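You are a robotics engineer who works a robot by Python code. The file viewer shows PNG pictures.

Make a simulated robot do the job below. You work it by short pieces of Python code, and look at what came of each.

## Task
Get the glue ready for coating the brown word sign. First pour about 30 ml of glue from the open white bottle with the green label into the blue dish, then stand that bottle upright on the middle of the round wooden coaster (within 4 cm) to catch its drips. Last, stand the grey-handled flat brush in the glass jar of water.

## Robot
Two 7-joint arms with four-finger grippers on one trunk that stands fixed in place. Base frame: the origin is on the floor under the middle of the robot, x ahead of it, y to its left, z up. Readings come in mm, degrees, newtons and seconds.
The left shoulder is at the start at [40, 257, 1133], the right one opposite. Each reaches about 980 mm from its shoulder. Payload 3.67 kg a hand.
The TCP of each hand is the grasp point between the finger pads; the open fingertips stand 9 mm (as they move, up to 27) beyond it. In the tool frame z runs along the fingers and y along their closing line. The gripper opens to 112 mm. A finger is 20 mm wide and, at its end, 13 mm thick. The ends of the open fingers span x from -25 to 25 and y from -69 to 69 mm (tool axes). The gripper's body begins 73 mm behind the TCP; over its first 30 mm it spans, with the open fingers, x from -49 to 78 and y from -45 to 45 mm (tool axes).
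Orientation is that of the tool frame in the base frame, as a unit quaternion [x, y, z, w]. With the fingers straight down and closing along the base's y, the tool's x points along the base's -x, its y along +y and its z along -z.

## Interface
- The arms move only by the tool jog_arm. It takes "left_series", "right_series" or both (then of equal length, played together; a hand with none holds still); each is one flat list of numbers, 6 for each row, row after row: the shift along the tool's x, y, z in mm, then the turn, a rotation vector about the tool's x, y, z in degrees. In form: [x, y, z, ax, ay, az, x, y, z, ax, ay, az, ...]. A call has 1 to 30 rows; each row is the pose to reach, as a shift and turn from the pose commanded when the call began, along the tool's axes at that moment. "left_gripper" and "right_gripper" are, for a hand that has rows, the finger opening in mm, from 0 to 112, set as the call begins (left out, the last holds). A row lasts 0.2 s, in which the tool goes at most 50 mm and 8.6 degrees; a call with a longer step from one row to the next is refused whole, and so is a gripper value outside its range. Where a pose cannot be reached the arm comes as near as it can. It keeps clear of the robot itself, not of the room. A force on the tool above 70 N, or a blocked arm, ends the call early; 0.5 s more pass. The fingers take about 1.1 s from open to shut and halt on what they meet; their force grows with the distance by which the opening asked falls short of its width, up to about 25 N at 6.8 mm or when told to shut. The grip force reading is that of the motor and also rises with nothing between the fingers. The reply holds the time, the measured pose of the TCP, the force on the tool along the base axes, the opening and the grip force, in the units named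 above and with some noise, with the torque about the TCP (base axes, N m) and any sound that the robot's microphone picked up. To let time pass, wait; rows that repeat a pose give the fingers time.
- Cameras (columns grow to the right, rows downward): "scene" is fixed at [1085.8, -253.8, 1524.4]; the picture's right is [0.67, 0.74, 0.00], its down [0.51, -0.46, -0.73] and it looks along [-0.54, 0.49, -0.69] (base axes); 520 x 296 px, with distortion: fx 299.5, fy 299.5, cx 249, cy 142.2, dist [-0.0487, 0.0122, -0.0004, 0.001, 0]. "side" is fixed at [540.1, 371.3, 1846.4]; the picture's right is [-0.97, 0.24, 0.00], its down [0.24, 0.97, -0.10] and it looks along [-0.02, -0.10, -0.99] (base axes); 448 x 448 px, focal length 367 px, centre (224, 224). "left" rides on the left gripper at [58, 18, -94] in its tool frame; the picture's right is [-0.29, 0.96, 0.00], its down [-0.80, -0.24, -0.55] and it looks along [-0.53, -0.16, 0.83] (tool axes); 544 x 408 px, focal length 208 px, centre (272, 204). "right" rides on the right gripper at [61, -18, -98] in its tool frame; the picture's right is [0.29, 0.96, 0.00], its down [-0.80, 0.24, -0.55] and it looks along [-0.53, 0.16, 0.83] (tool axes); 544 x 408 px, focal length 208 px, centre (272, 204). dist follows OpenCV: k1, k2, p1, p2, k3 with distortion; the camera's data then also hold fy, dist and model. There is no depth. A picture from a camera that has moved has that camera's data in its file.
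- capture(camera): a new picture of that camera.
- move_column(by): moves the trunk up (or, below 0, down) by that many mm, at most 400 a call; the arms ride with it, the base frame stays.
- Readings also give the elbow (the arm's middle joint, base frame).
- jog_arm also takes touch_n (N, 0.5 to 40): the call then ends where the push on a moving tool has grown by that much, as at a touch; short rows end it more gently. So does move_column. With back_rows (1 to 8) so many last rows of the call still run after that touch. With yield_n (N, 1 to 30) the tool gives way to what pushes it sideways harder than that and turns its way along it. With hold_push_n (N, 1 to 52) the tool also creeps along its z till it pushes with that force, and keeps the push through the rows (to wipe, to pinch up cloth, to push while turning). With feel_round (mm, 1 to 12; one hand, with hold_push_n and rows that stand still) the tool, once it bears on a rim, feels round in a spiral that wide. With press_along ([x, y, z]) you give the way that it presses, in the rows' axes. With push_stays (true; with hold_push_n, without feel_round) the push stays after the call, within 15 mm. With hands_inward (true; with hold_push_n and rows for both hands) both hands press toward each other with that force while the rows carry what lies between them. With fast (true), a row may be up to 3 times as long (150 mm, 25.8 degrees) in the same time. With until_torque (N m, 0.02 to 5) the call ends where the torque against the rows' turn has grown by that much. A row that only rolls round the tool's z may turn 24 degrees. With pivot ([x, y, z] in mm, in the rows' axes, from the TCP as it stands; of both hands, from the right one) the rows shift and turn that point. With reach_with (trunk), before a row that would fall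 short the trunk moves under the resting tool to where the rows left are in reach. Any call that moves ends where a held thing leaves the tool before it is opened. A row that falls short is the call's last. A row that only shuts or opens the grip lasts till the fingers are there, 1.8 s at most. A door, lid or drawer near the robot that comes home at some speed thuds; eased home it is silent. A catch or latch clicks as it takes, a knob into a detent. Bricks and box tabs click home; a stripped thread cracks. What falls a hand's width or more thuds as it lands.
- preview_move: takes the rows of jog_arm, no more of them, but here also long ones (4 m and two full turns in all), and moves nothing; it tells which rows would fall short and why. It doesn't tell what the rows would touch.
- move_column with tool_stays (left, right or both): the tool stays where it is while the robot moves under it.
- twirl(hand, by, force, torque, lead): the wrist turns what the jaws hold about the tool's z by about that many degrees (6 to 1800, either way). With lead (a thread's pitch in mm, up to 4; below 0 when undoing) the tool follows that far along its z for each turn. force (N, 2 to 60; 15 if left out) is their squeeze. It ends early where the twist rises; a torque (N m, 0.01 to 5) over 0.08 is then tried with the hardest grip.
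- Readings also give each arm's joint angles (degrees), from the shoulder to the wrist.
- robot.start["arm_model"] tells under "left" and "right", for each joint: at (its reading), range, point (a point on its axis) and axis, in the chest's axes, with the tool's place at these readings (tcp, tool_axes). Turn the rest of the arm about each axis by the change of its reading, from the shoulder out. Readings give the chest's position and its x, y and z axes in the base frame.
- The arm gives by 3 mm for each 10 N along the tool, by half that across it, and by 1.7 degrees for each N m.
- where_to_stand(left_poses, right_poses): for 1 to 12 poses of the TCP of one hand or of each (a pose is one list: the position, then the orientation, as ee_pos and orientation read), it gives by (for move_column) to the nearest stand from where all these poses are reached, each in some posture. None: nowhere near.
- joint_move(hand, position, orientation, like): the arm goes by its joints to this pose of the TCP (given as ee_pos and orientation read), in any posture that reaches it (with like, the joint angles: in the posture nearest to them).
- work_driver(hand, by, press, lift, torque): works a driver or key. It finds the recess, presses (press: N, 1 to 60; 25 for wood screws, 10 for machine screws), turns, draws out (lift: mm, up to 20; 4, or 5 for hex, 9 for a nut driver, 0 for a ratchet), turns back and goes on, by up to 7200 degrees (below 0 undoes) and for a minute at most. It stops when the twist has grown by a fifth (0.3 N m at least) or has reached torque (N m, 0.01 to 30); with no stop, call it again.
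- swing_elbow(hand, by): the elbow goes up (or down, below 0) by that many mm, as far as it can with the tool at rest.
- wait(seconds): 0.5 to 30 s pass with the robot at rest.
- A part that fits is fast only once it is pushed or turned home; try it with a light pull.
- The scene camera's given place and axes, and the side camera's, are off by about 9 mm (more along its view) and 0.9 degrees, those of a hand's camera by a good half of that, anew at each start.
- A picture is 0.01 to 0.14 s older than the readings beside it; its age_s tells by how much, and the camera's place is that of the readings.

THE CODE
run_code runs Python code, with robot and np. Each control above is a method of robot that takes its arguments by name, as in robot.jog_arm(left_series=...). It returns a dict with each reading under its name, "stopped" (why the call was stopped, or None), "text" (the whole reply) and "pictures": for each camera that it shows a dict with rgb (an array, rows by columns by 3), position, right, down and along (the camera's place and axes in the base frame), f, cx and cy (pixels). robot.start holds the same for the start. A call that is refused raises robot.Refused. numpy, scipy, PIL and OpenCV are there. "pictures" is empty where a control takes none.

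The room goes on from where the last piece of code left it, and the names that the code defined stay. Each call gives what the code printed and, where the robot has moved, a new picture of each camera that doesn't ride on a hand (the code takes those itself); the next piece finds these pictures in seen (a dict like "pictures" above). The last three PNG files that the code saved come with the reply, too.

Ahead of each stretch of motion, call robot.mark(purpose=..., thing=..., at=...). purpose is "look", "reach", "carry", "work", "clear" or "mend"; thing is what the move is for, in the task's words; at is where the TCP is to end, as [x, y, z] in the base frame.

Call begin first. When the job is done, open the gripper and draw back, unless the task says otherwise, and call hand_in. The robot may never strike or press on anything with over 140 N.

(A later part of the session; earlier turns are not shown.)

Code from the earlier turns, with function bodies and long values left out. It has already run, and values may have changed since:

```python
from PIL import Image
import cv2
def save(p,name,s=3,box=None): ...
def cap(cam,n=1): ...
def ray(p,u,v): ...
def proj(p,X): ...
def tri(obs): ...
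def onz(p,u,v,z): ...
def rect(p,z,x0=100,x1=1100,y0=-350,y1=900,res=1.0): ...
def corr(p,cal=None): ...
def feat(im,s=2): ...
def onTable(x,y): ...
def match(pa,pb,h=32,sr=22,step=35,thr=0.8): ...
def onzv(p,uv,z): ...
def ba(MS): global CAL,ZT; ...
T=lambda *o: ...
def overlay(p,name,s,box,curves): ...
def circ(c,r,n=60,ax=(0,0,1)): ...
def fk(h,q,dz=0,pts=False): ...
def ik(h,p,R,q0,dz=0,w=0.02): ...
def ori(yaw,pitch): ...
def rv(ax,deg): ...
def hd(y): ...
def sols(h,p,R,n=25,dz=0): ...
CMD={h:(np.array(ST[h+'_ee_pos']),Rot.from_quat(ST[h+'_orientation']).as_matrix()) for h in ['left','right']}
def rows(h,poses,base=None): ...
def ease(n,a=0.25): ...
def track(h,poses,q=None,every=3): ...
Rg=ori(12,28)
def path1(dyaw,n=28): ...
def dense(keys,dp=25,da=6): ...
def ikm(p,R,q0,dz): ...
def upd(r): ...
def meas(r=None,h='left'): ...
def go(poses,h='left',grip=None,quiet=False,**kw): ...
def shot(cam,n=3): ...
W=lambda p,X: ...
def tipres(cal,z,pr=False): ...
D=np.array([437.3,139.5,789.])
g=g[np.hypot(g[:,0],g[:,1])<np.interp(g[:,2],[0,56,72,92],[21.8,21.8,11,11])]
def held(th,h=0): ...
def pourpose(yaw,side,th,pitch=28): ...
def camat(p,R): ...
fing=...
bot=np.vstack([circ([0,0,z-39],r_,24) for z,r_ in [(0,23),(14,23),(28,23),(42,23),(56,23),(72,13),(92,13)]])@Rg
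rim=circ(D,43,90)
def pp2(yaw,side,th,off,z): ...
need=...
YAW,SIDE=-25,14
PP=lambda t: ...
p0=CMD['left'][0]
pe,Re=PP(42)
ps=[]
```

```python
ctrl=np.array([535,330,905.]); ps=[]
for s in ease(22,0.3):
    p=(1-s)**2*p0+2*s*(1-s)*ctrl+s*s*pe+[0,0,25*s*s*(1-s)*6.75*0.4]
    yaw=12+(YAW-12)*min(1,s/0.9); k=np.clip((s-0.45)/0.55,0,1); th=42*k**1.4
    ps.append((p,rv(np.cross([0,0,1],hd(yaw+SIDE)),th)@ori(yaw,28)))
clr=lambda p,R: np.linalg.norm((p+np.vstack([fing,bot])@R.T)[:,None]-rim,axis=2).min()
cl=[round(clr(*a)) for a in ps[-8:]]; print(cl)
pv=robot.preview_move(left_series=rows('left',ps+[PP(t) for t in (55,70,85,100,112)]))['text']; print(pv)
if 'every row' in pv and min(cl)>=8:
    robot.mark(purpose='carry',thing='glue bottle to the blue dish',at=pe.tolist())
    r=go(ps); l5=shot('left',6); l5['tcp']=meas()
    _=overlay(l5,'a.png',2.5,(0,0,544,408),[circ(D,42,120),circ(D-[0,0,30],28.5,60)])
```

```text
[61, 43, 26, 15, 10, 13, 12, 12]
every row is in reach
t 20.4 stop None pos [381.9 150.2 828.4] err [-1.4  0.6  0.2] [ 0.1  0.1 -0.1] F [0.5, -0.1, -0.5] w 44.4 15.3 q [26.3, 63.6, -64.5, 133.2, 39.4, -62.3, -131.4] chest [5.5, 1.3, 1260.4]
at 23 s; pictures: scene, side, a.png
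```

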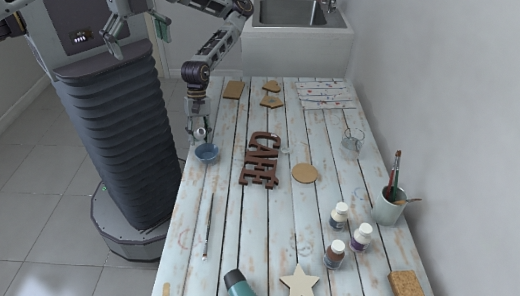

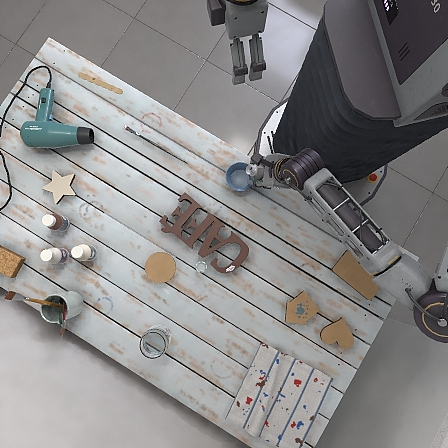

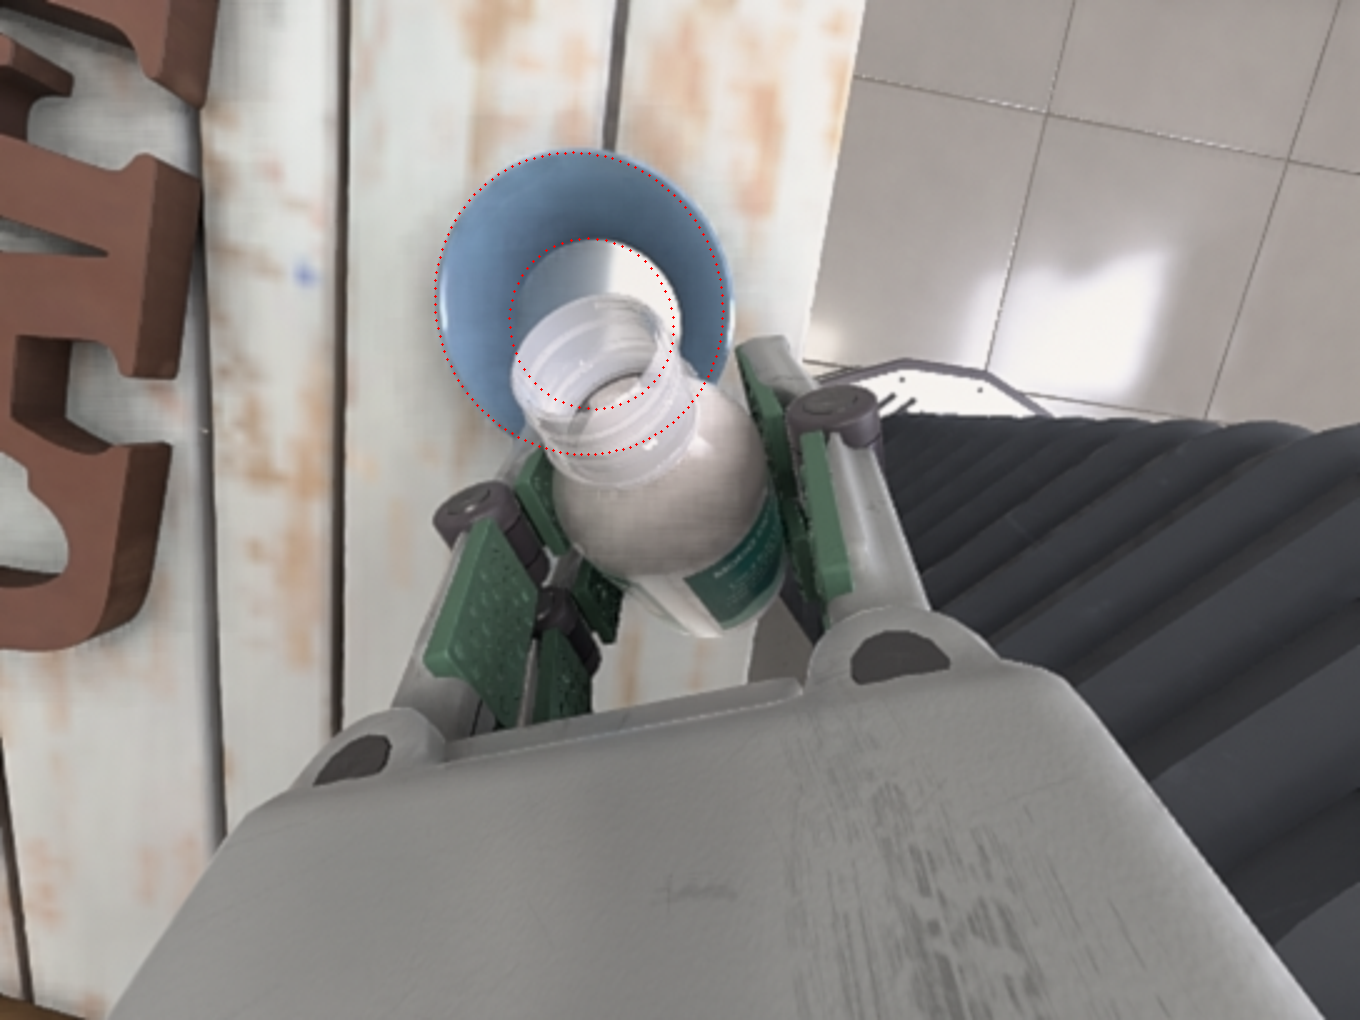

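```python
robot.mark(purpose='work',thing='pour about 30 ml of glue into the blue dish',at=PP(80)[0].tolist())
w1=robot.wait(seconds=6); print(w1['t'],w1['left_mean force'],w1['right_mean force'])
l5=shot('left',8); l5['tcp']=meas(w1); r5=shot('right',8); si5=shot('side',8); sc5=shot('scene',8)
save(l5,'a.png',8,(165,50,315,200)); print(proj(corr(r5),D)); u,v=proj(corr(r5),D)[0].astype(int); save(r5,'b.png',10,(u-40,v-40,u+40,v+40))
```

```text
30.1 [0.02, 0.07, -1.05] [-0.08, 0.08, -0.03]
[[320.57504888 115.61612477]]
at 46 s; pictures: scene, side, a.png, b.png
```

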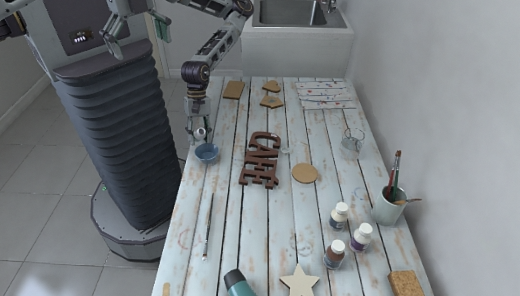

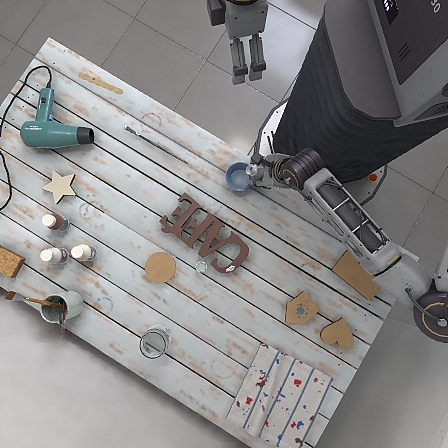

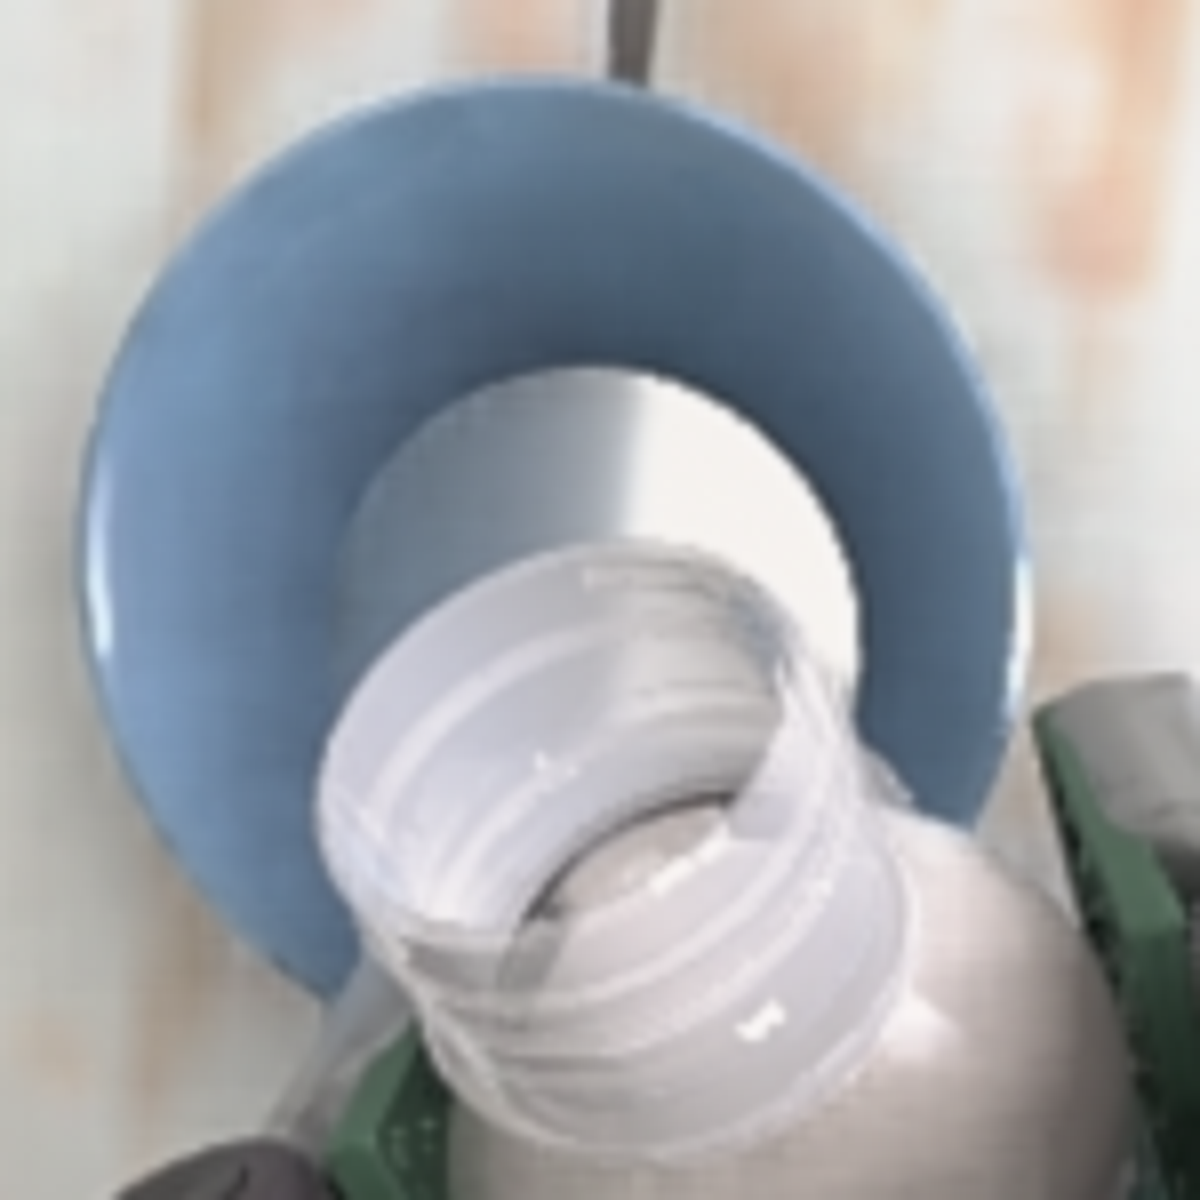

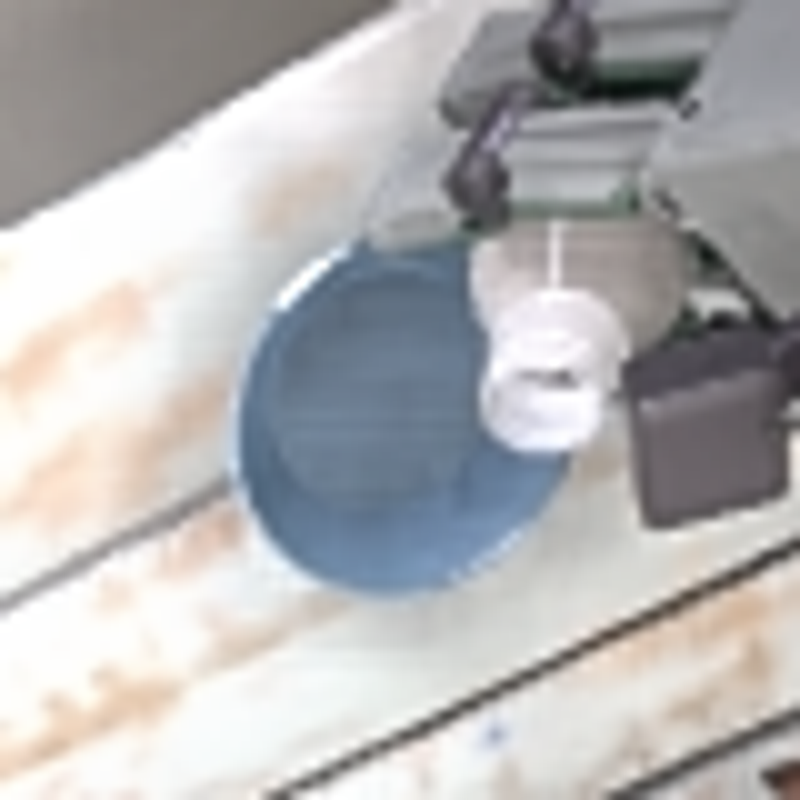

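```python
o=np.array([165,50.])
rimuv=np.array([(75,560),(95,430),(180,250),(300,135),(520,72),(700,100),(860,200),(975,350),(1030,580),(1000,780),(130,780),(250,945)])/8+o
fluv=np.array([(325,620),(345,530),(420,425),(590,365),(700,393),(800,478),(850,570),(860,650)])/8+o
def cfit(X):
    A=np.c_[2*X[:,:2],np.ones(len(X))]; s=np.linalg.lstsq(A,(X[:,:2]**2).sum(1),rcond=None)[0]; r=np.sqrt(s[2]+s[0]**2+s[1]**2)
    return np.r_[s[:2],r,np.std(np.hypot(*(X[:,:2]-s[:2]).T))].round(2)
c5=corr(l5); print(c5['position'])
for z in (786,789,792): print('rim',z,cfit(onzv(c5,rimuv,z)))
for z in (757,759.5,762): print('floor',z,cfit(onzv(c5,fluv,z)))
# bottle features in the bottle frame
p,R=l5['tcp']; Rb=R@Rg.T
cb=dict(c5); cb['position']=Rb.T@(c5['position']-p)+[0,0,39]
for k in('right','down','along'): cb[k]=Rb.T@c5[k]
mouth=np.array([(315,810),(350,700),(450,600),(640,537),(760,580),(808,670),(790,760),(700,865),(560,940),(430,945),(340,890)])/8+o
for z in (90,92,94): print('mouth',z,cfit(onzv(cb,mouth,z)))
dark=np.array([(525,910),(570,860),(640,815),(725,790)])/8+o
for z in (68,70,72,74): print(z,onzv(cb,dark,z)[:,:2].round(1).tolist())
s,c=np.sin(np.radians(42)),np.cos(np.radians(42))
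for zz in (66,68,70,72): print(zz,((g[:,2]*c-g[:,0]*s)<zz*c-12*s).sum()*.125/1000)
```

```text
[404.0230315  139.6687401  952.58064043]
rim 786 [436.44 137.93  44.45   0.18]
rim 789 [435.86 137.97  43.65   0.18]
rim 792 [435.28 138.    42.85   0.17]
floor 757 [435.71 138.33  29.52   0.1 ]
floor 759.5 [435.3  138.35  29.14   0.09]
floor 762 [434.9  138.37  28.77   0.09]
mouth 90 [ 1.16  0.01 13.1   0.08]
mouth 92 [-0.87 -1.21 12.64  0.08]
mouth 94 [-2.91 -2.42 12.17  0.08]
68 [[8.3, 13.0], [12.0, 10.4], [15.1, 5.9], [16.3, 0.1]]
70 [[6.7, 11.8], [10.3, 9.3], [13.3, 4.9], [14.4, -0.8]]
72 [[5.0, 10.6], [8.5, 8.1], [11.4, 3.8], [12.6, -1.7]]
74 [[3.4, 9.4], [6.8, 7.0], [9.6, 2.8], [10.7, -2.5]]
66 77.417625
68 79.728875
70 81.933375
72 84.02425
at 46 s; pictures: none, as the robot has not moved
```

```python
from scipy.ndimage import map_coordinates
ZF,RF,ZR,RI=759.5,29.1,790.,41.3
def vol(h): r=RF+(RI-RF)*h/(ZR-ZF); return np.pi*h*(RF*RF+RF*r+r*r)/3000
def rfit(X):
    for i in range(4):
        c=cfit(X); e=abs(np.hypot(*(X[:,:2]-c[:2]).T)-c[2]); k=e<max(0.3,2.5*np.median(e))
        if k.sum()>=8: X=X[k]
    return cfit(X),X
def level(p,c0=(435.6,138.2)):
    q=corr(p); im=p['rgb'].astype(float); Rr=im[...,0]; bl=(im[...,2]-im[...,0])/(im[...,2]+im[...,0]+1)
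    rs=np.arange(8,50,.1); outer=[]; inner=[]
    for a in range(0,360,4):
        X=np.r_[c0,ZR]+rs[:,None]*hd(a); uv=proj(q,X)-.5
        ok=(uv[:,1]>1)&(uv[:,0]>1); b=map_coordinates(bl,uv[:,::-1].T,order=1); R_=map_coordinates(Rr,uv[:,::-1].T,order=1)
        i=np.where((b>0.09)&ok)[0]
        if len(i)<25 or i[-1]-i[0]>len(i)+3: continue
        if i[0]>20:
            seg=R_[i[0]-18:i[0]+15]; hi,lo=seg[:5].mean(),seg[-4:].mean()
            if hi-lo>25: inner.append(uv[i[0]-18+np.argmax(seg<(hi+lo)/2)]+.5)
        if i[-1]<len(rs)-15 and ok[i[-1]+12] and rs[i[-1]]>39: outer.append(X[i[-1]])
    cr,_=rfit(np.array(outer))
    if len(inner)<12: return dict(rim=cr,V=0)
    inner=np.array(inner); hs=np.arange(-2,22,.1)
    e=[np.median(np.hypot(*(onzv(q,inner,ZF+h)[:,:2]-cr[:2]).T))-(RF+(RI-RF)*h/(ZR-ZF)) for h in hs]
    h=hs[np.argmin(np.abs(e))]; ci,_=rfit(onzv(q,inner,ZF+h))
    return dict(rim=cr,liq=ci,n=len(inner),h=round(h,1),V=round(vol(h),1))
print(level(l5))
ths=[44,47.5,51,54.5,57.5,60,62,64,65.5,67,68,69]
r=go([PP(t) for t in ths]); TH=69
SH=[]
for i in range(4):
    SH.append(shot('left',1))
for s in SH:
    try: print(level(s))
    except Exception as e: print(e)
Image.fromarray(np.hstack([s['rgb'][:230,130:340] for s in SH[::3]])).resize((1680,920),Image.BICUBIC).save('a.png')
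```

```text
{'rim': array([435.67, 138.24,  42.81,   0.1 ]), 'liq': array([435.27, 138.01,  28.9 ,   0.06]), 'n': 51, 'h': np.float64(-0.2), 'V': np.float64(-0.5)}
t 52.8 stop None pos [373.8 152.5 832.5] err [0.2 1.  0.9] [0.1 0.1 0.1] F [-1.1, -0.2, -1.5] w 44.4 14.3 q [35.2, 54.1, -63.1, 121.0, 68.1, -83.6, -137.9] chest [5.9, 1.2, 1260.4]
{'rim': array([432.96, 139.13,  43.83,   0.1 ]), 'V': 0}
{'rim': array([433.  , 139.21,  43.83,   0.1 ]), 'V': 0}
{'rim': array([433.03, 139.19,  43.82,   0.1 ]), 'V': 0}
{'rim': array([433.02, 139.2 ,  43.85,   0.1 ]), 'V': 0}
at 55 s; pictures: scene, side, a.png
```

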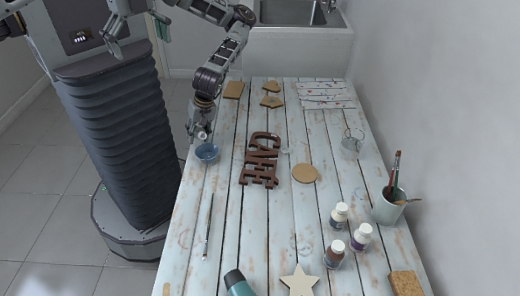

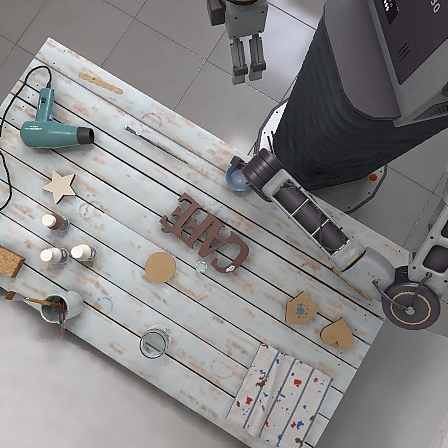

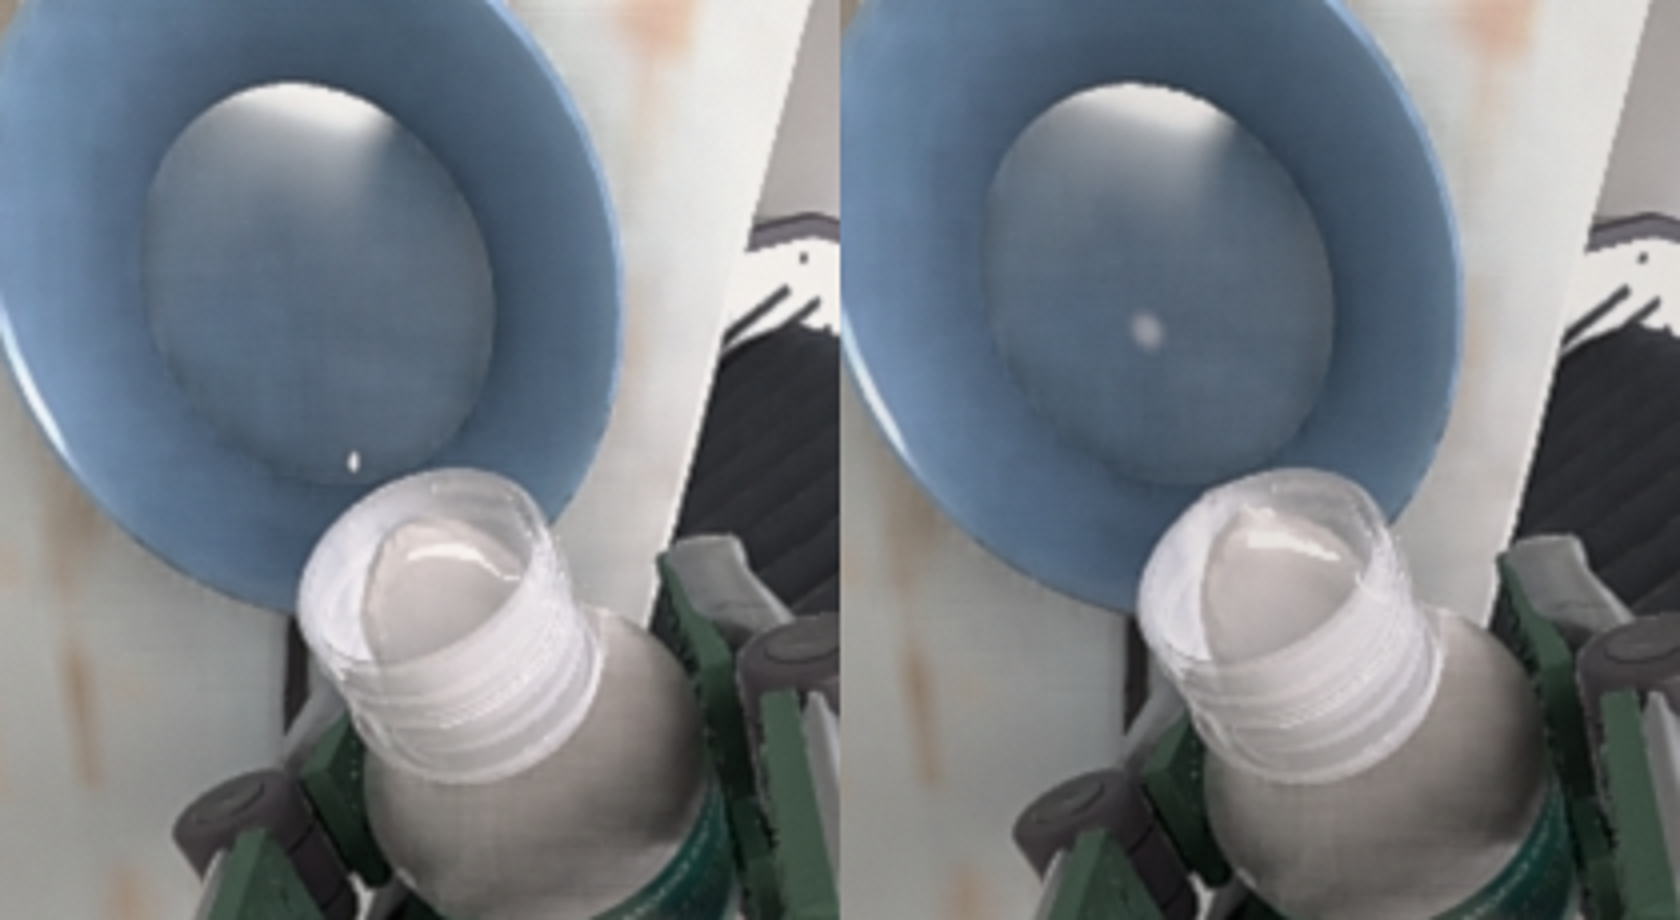

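```python
def level2(p):
    a=level(p,(434,139)); q=dict(p)
    for i in range(2):
        H=corr(q)['position'][2]-ZR; q['position']=q['position']+[0,0,H*(42.8/a['rim'][2]-1)]
        a=level(q,a['rim'][:2])
    return a
r=go([PP(t) for t in (70.5,72,73.5,75,76.5,78,79)]); TH=79
SH2=[]
for i in range(8):
    s=shot('left',1); SH2.append(s)
    try: a=level2(s); print(a)
    except Exception as e: print(e); continue
    if a['V']>29:
        r=go([PP(t) for t in (76,72,67,62)]); TH=62; break
Image.fromarray(np.hstack([s['rgb'][:230,100:340] for s in (SH2[0],SH2[len(SH2)//2],SH2[-1])])).resize((2016,644),Image.BICUBIC).save('a.png')
```

```text
t 61.1 stop None pos [373.7 151.9 834.5] err [0.8 0.2 1.4] [0.1 0.1 0. ] F [-0.3, -0.4, -0.9] w 44.4 14.5 q [37.7, 49.6, -63.2, 114.2, 75.9, -91.5, -138.6] chest [6.0, 1.1, 1260.4]
{'rim': array([433.79, 138.67,  42.78,   0.13]), 'V': 0}
{'rim': array([433.86, 138.73,  42.79,   0.11]), 'V': 0}
{'rim': array([433.8 , 138.59,  42.8 ,   0.09]), 'V': 0}
{'rim': array([433.88, 138.59,  42.82,   0.07]), 'V': 0}
{'rim': array([433.83, 138.7 ,  42.87,   0.11]), 'V': 0}
{'rim': array([433.89, 138.65,  42.77,   0.08]), 'V': 0}
{'rim': array([433.88, 138.65,  42.78,   0.09]), 'V': 0}
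{'rim': array([433.86, 138.67,  42.79,   0.09]), 'liq': array([426.56, 148.41,  28.2 ,   0.45]), 'n': 12, 'h': np.float64(3.2), 'V': np.float64(8.9)}
at 65 s; pictures: scene, side
```

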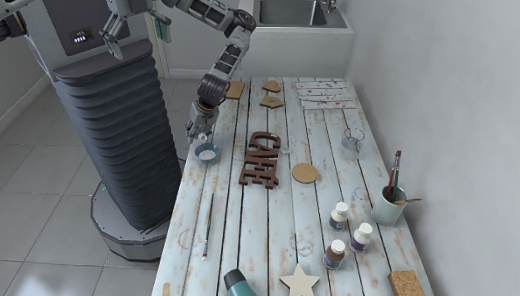

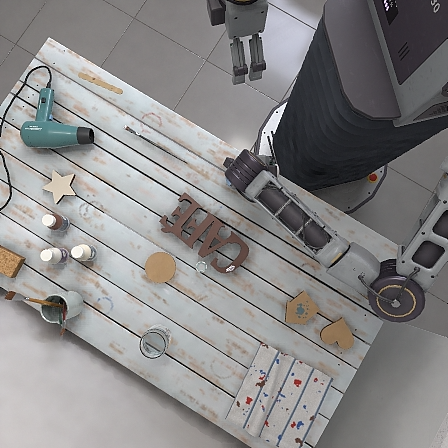

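```python
SH2.append(shot('left',1))
Image.fromarray(np.hstack([s['rgb'][:230,100:340] for s in (SH2[1],SH2[7],SH2[-1])])).resize((1800,575),Image.BICUBIC).save('a.png')
```

```text
at 70 s; pictures: a.png
```

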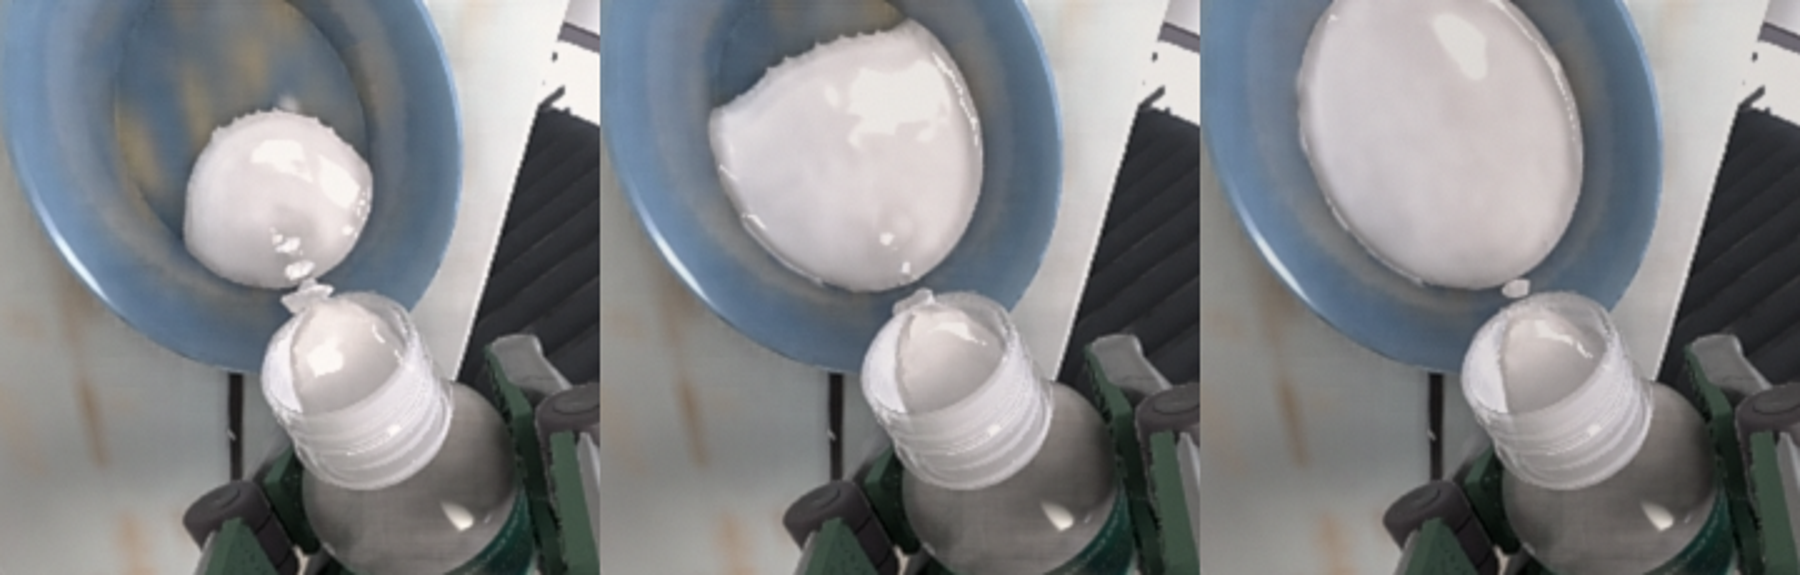

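```python
def norm(p):
    a=level(p,(434,139)); q=dict(p)
    for i in range(2):
        H=corr(q)['position'][2]-ZR; q['position']=q['position']+[0,0,H*(42.8/a['rim'][2]-1)]
        a=level(q,a['rim'][:2])
    return q,a['rim'][:2]
def pool(p):
    q0,c=norm(p); q=corr(q0); Rr=cv2.GaussianBlur(p['rgb'][...,0].astype(float),(0,0),.7); rs=np.arange(25,40,.1); E=[]
    for a in range(0,360,4):
        uv=proj(q,np.r_[c,ZF+8]+rs[:,None]*hd(a))-.5
        if uv[110,1]<1: continue
        v=map_coordinates(Rr,uv[:,::-1].T,order=1,mode='nearest'); d=v[:-12]-v[12:]; E.append(uv[d.argmax()+6]+.5)
    E=np.array(E); hs=np.arange(-2,22,.1)
    e=[np.median(np.hypot(*(onzv(q,E,ZF+h)[:,:2]-c).T))-(RF+(RI-RF)*h/(ZR-ZF)) for h in hs]; h=hs[np.argmin(np.abs(e))]
    print('h',round(h,1),'V',round(vol(h),1),'fit',rfit(onzv(q,E,ZF+h))[0],'rim c',c,len(E))
    return q0,c,h
w2=robot.wait(seconds=5); s3=shot('left',1); sc6=shot('scene',2); r6=shot('right',2)
print(w2['t'],w2['left_mean force'],w2['right_mean force'])
pool(SH2[-1]); q0,c,h=pool(s3)
_=overlay(q0,'a.png',6,(90,0,310,200),[circ(np.r_[c,ZR],42.8,120),circ(np.r_[c,ZF],RF,60),circ(np.r_[c,ZF+10],33.1,120)])
Image.fromarray(np.hstack([overlay(sc6,None,20,(187,134,227,174),[]),overlay(r6,None,16,(296,90,346,140),[])])).save('b.png')
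```

```text
79.1 [-0.06, 0.07, -0.67] [0.0, 0.17, -0.01]
h 5.6 V 16.1 fit [433.53 139.01  31.17   0.19] rim c [433.86 138.67] 67
h 6.4 V 18.6 fit [433.59 138.86  31.53   0.18] rim c [433.82 138.69] 67
at 82 s; pictures: scene, side, a.png, b.png
```

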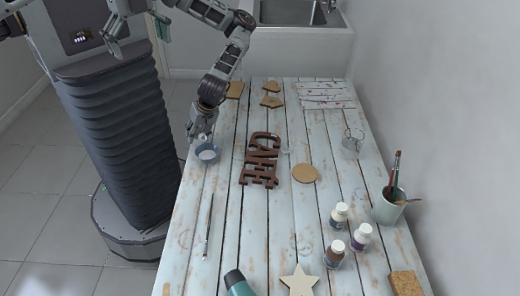

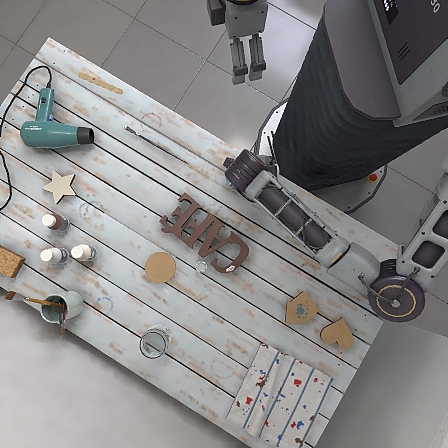

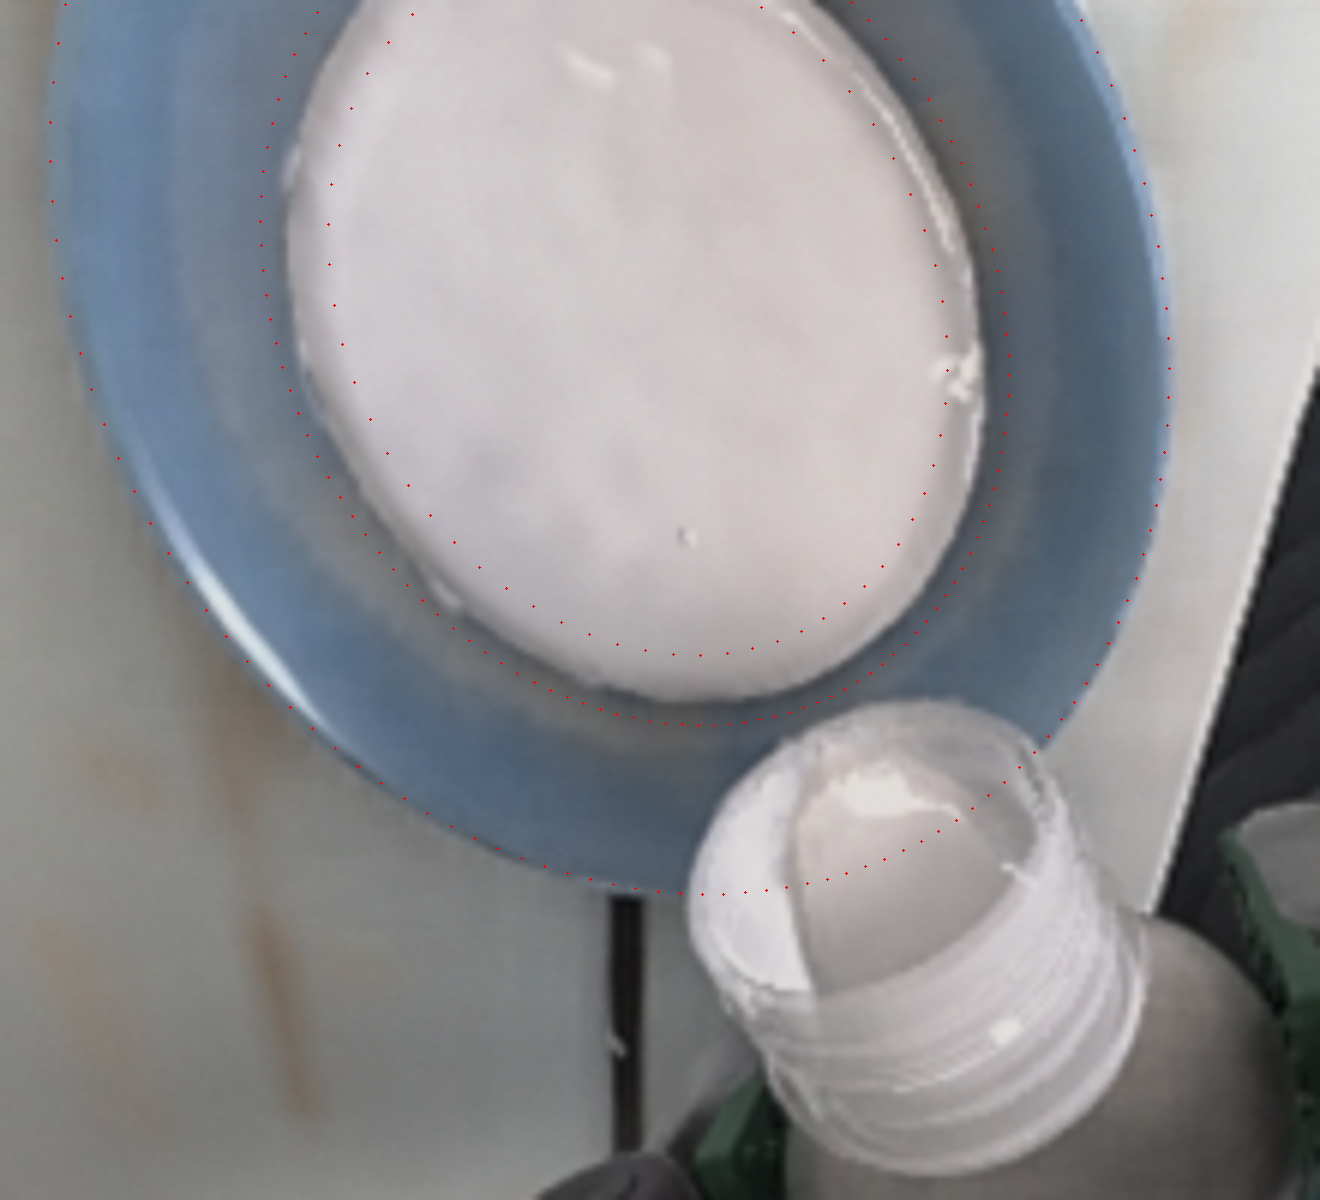

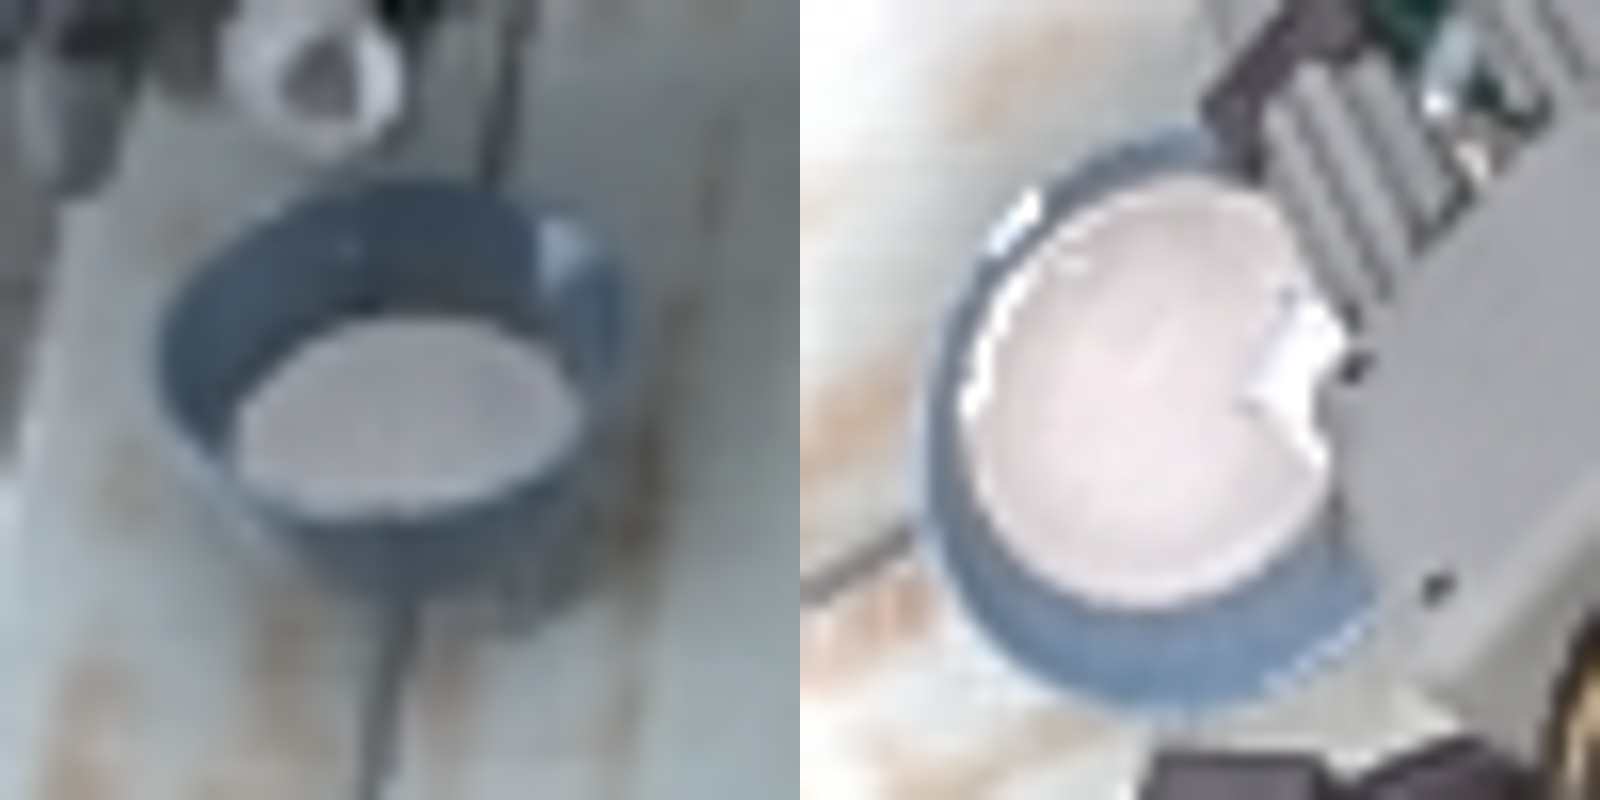

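```python
ax0=np.array([-0.9,-1.0])
def neckpts(uv,rn=11.3):
    out=[]
    for u,v in uv:
        o_,d=ray(cb,u,v); o2=o_[:2]-ax0; a=d[:2]@d[:2]; b=2*o2@d[:2]; c_=o2@o2-rn*rn
        t=(-b+np.sqrt(max(0,b*b-4*a*c_)))/(2*a); out.append(o_+t*d-np.r_[ax0,0])
    return np.array(out)
def upb(p):
    M=np.c_[cb['right'],cb['down'],cb['along']]@np.c_[corr(p)['right'],corr(p)['down'],corr(p)['along']].T; return M@[0,0,1.]
for p,uv in ((SH[0],[(130+380/4,660/4),(130+368/4,600/4),(130+520/4,585/4)]),(SH[3],[(222.5,163.8),(220,145),(130+(1360-840)/4,572/4)]),(s3,[(224.7,164.2),(221.7,143.3),(90+1015/6,875/6)])):
    X=neckpts(uv); n=upb(p); lipz=92*n[2]-11.3*np.hypot(*n[:2])
    print('tilt',np.degrees(np.arccos(n[2])).round(1),X.round(1).tolist(),'head',(X@n-lipz).round(1),'V',[((g@n)<x@n).sum()*.125/1000 for x in X])
Image.fromarray(np.hstack([s['rgb'][105:185,195:285] for s in (SH[3],s3)])).resize((1800,800),Image.BICUBIC).save('a.png')
Dc=np.array([437.5,140.0])
cs=[circ(np.r_[Dc,ZR],42.8,60),circ(np.r_[Dc,ZF+6.4],31.6,60),circ(np.r_[Dc,ZF],29.1,60)]
Image.fromarray(np.hstack([overlay(sc6,None,24,(190,137,224,171),cs),overlay(sc5,None,24,(190,137,224,171),cs)])).save('b.png')
```

```text
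tilt 69.0 [[1.3, 11.2, 77.2], [4.7, 10.3, 83.4], [10.3, -4.8, 76.7]] head [-0.4 -0.7 -1.6] V [np.float64(74.138), np.float64(73.366125), np.float64(71.096)]
tilt 69.0 [[0.4, 11.3, 79.3], [5.3, 10.0, 86.0], [9.8, -5.6, 79.2]] head [ 1.  -0.1  0. ] V [np.float64(77.897625), np.float64(74.95875), np.float64(75.4385)]
tilt 79.1 [[1.4, 11.2, 77.6], [6.2, 9.4, 85.9], [10.4, -4.4, 76.9]] head [2.3 0.4 1. ] V [np.float64(54.0185), np.float64(47.9735), np.float64(49.8065)]
at 82 s; pictures: a.png, b.png
```

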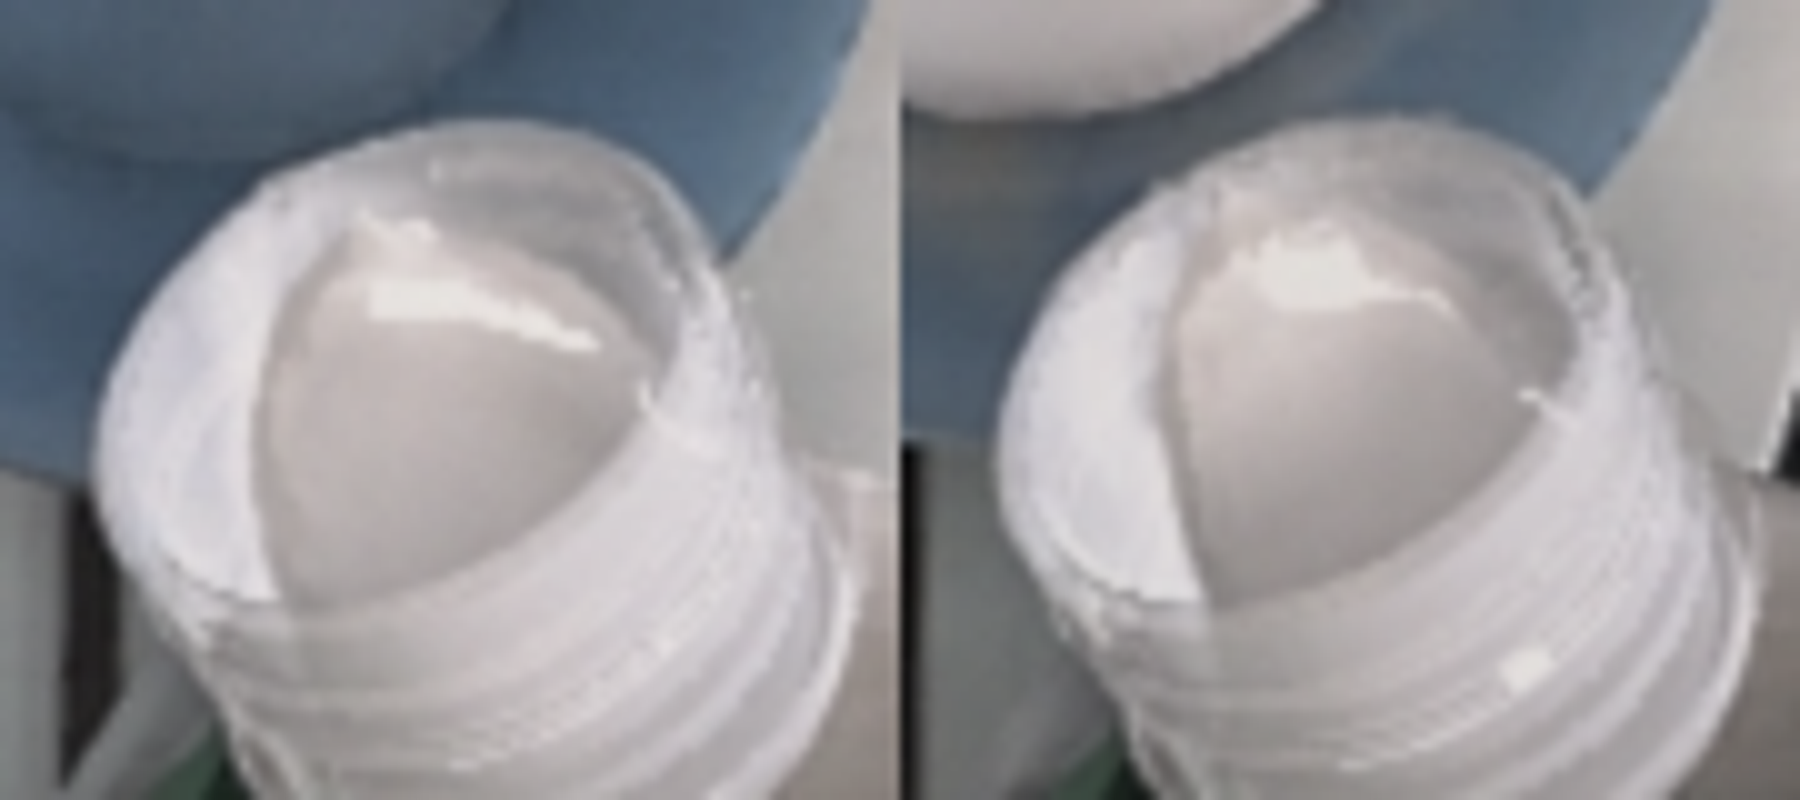

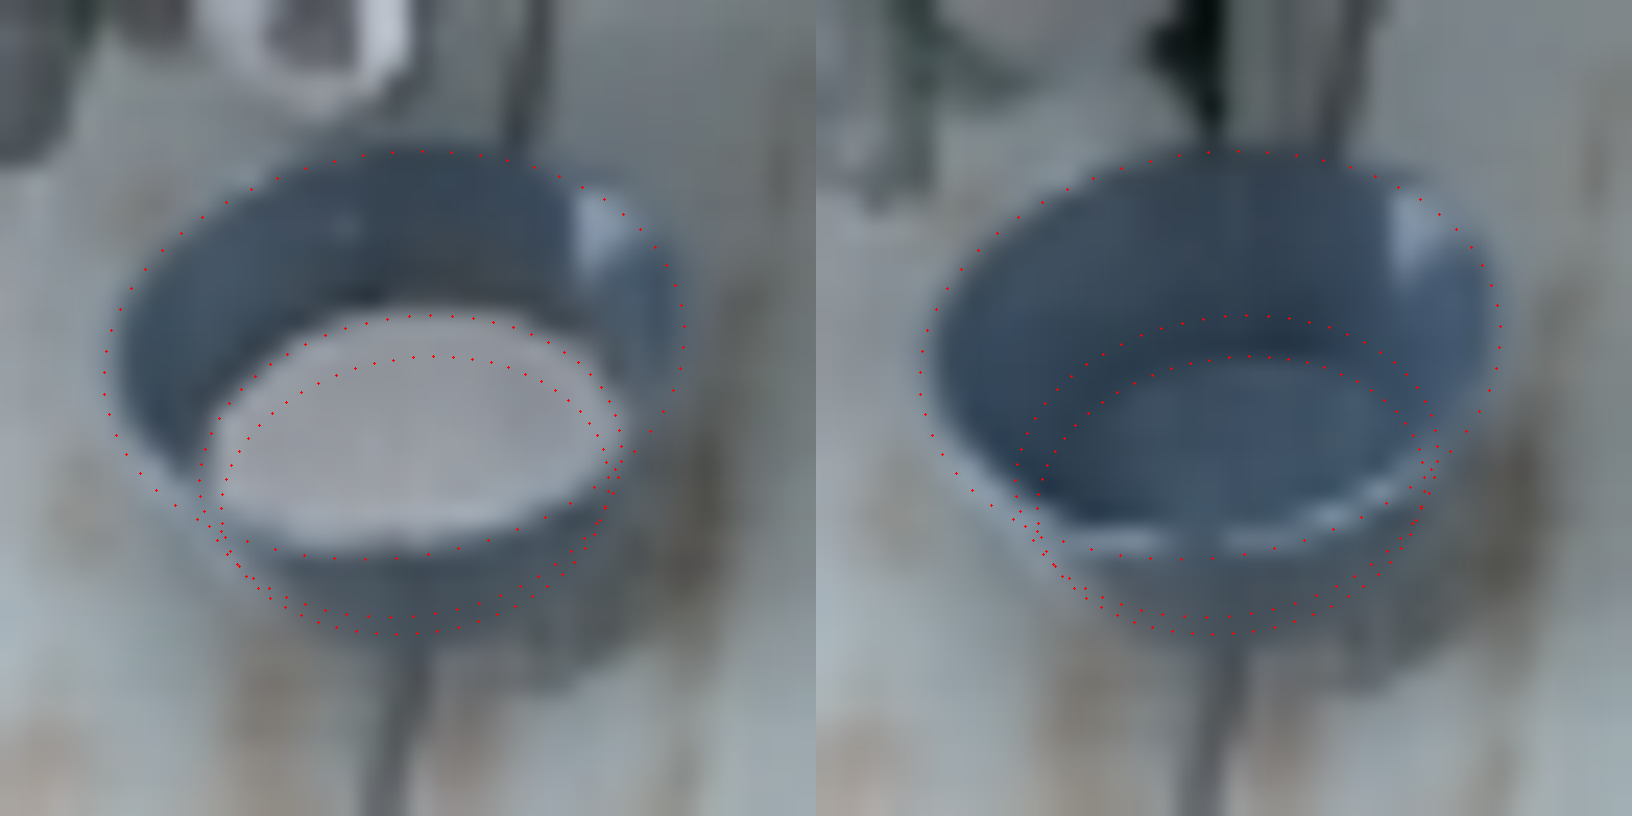

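```python
r=go([PP(t) for t in (80,81,82)]); SH3=[]
for i in range(9):
    s=shot('left',1); SH3.append(s); _,_,h=pool(s)
    if h>=7.9: break
r=go([PP(t) for t in (80,76.5,72,67,62,57,52,48,45)])
s4=shot('left',1); save(s4,'a.png',6,(130,0,340,200))
```

```text
t 87.1 stop None pos [373.4 153.4 832.5] err [ 0.4  1.8 -0.2] [ 0.   0.3 -0. ] F [0.4, 0.4, -0.8] w 44.4 14.1 q [39.3, 48.6, -64.5, 111.8, 78.7, -93.0, -138.8] chest [6.0, 1.1, 1260.7]
h 8.3 V 24.7 fit [431.89 138.39  32.38   0.1 ] rim c [432.08 138.25] 65
t 90.1 stop None pos [381.1 150.7 828.5] err [-0.6  0.8  0.7] [ 0.1  0.3 -0.1] F [-0.7, 0.5, 0.2] w 44.4 15.1 q [28.9, 62.8, -65.7, 131.9, 43.7, -64.3, -132.3] chest [5.3, 1.3, 1260.7]
at 91 s; pictures: scene, side, a.png
```

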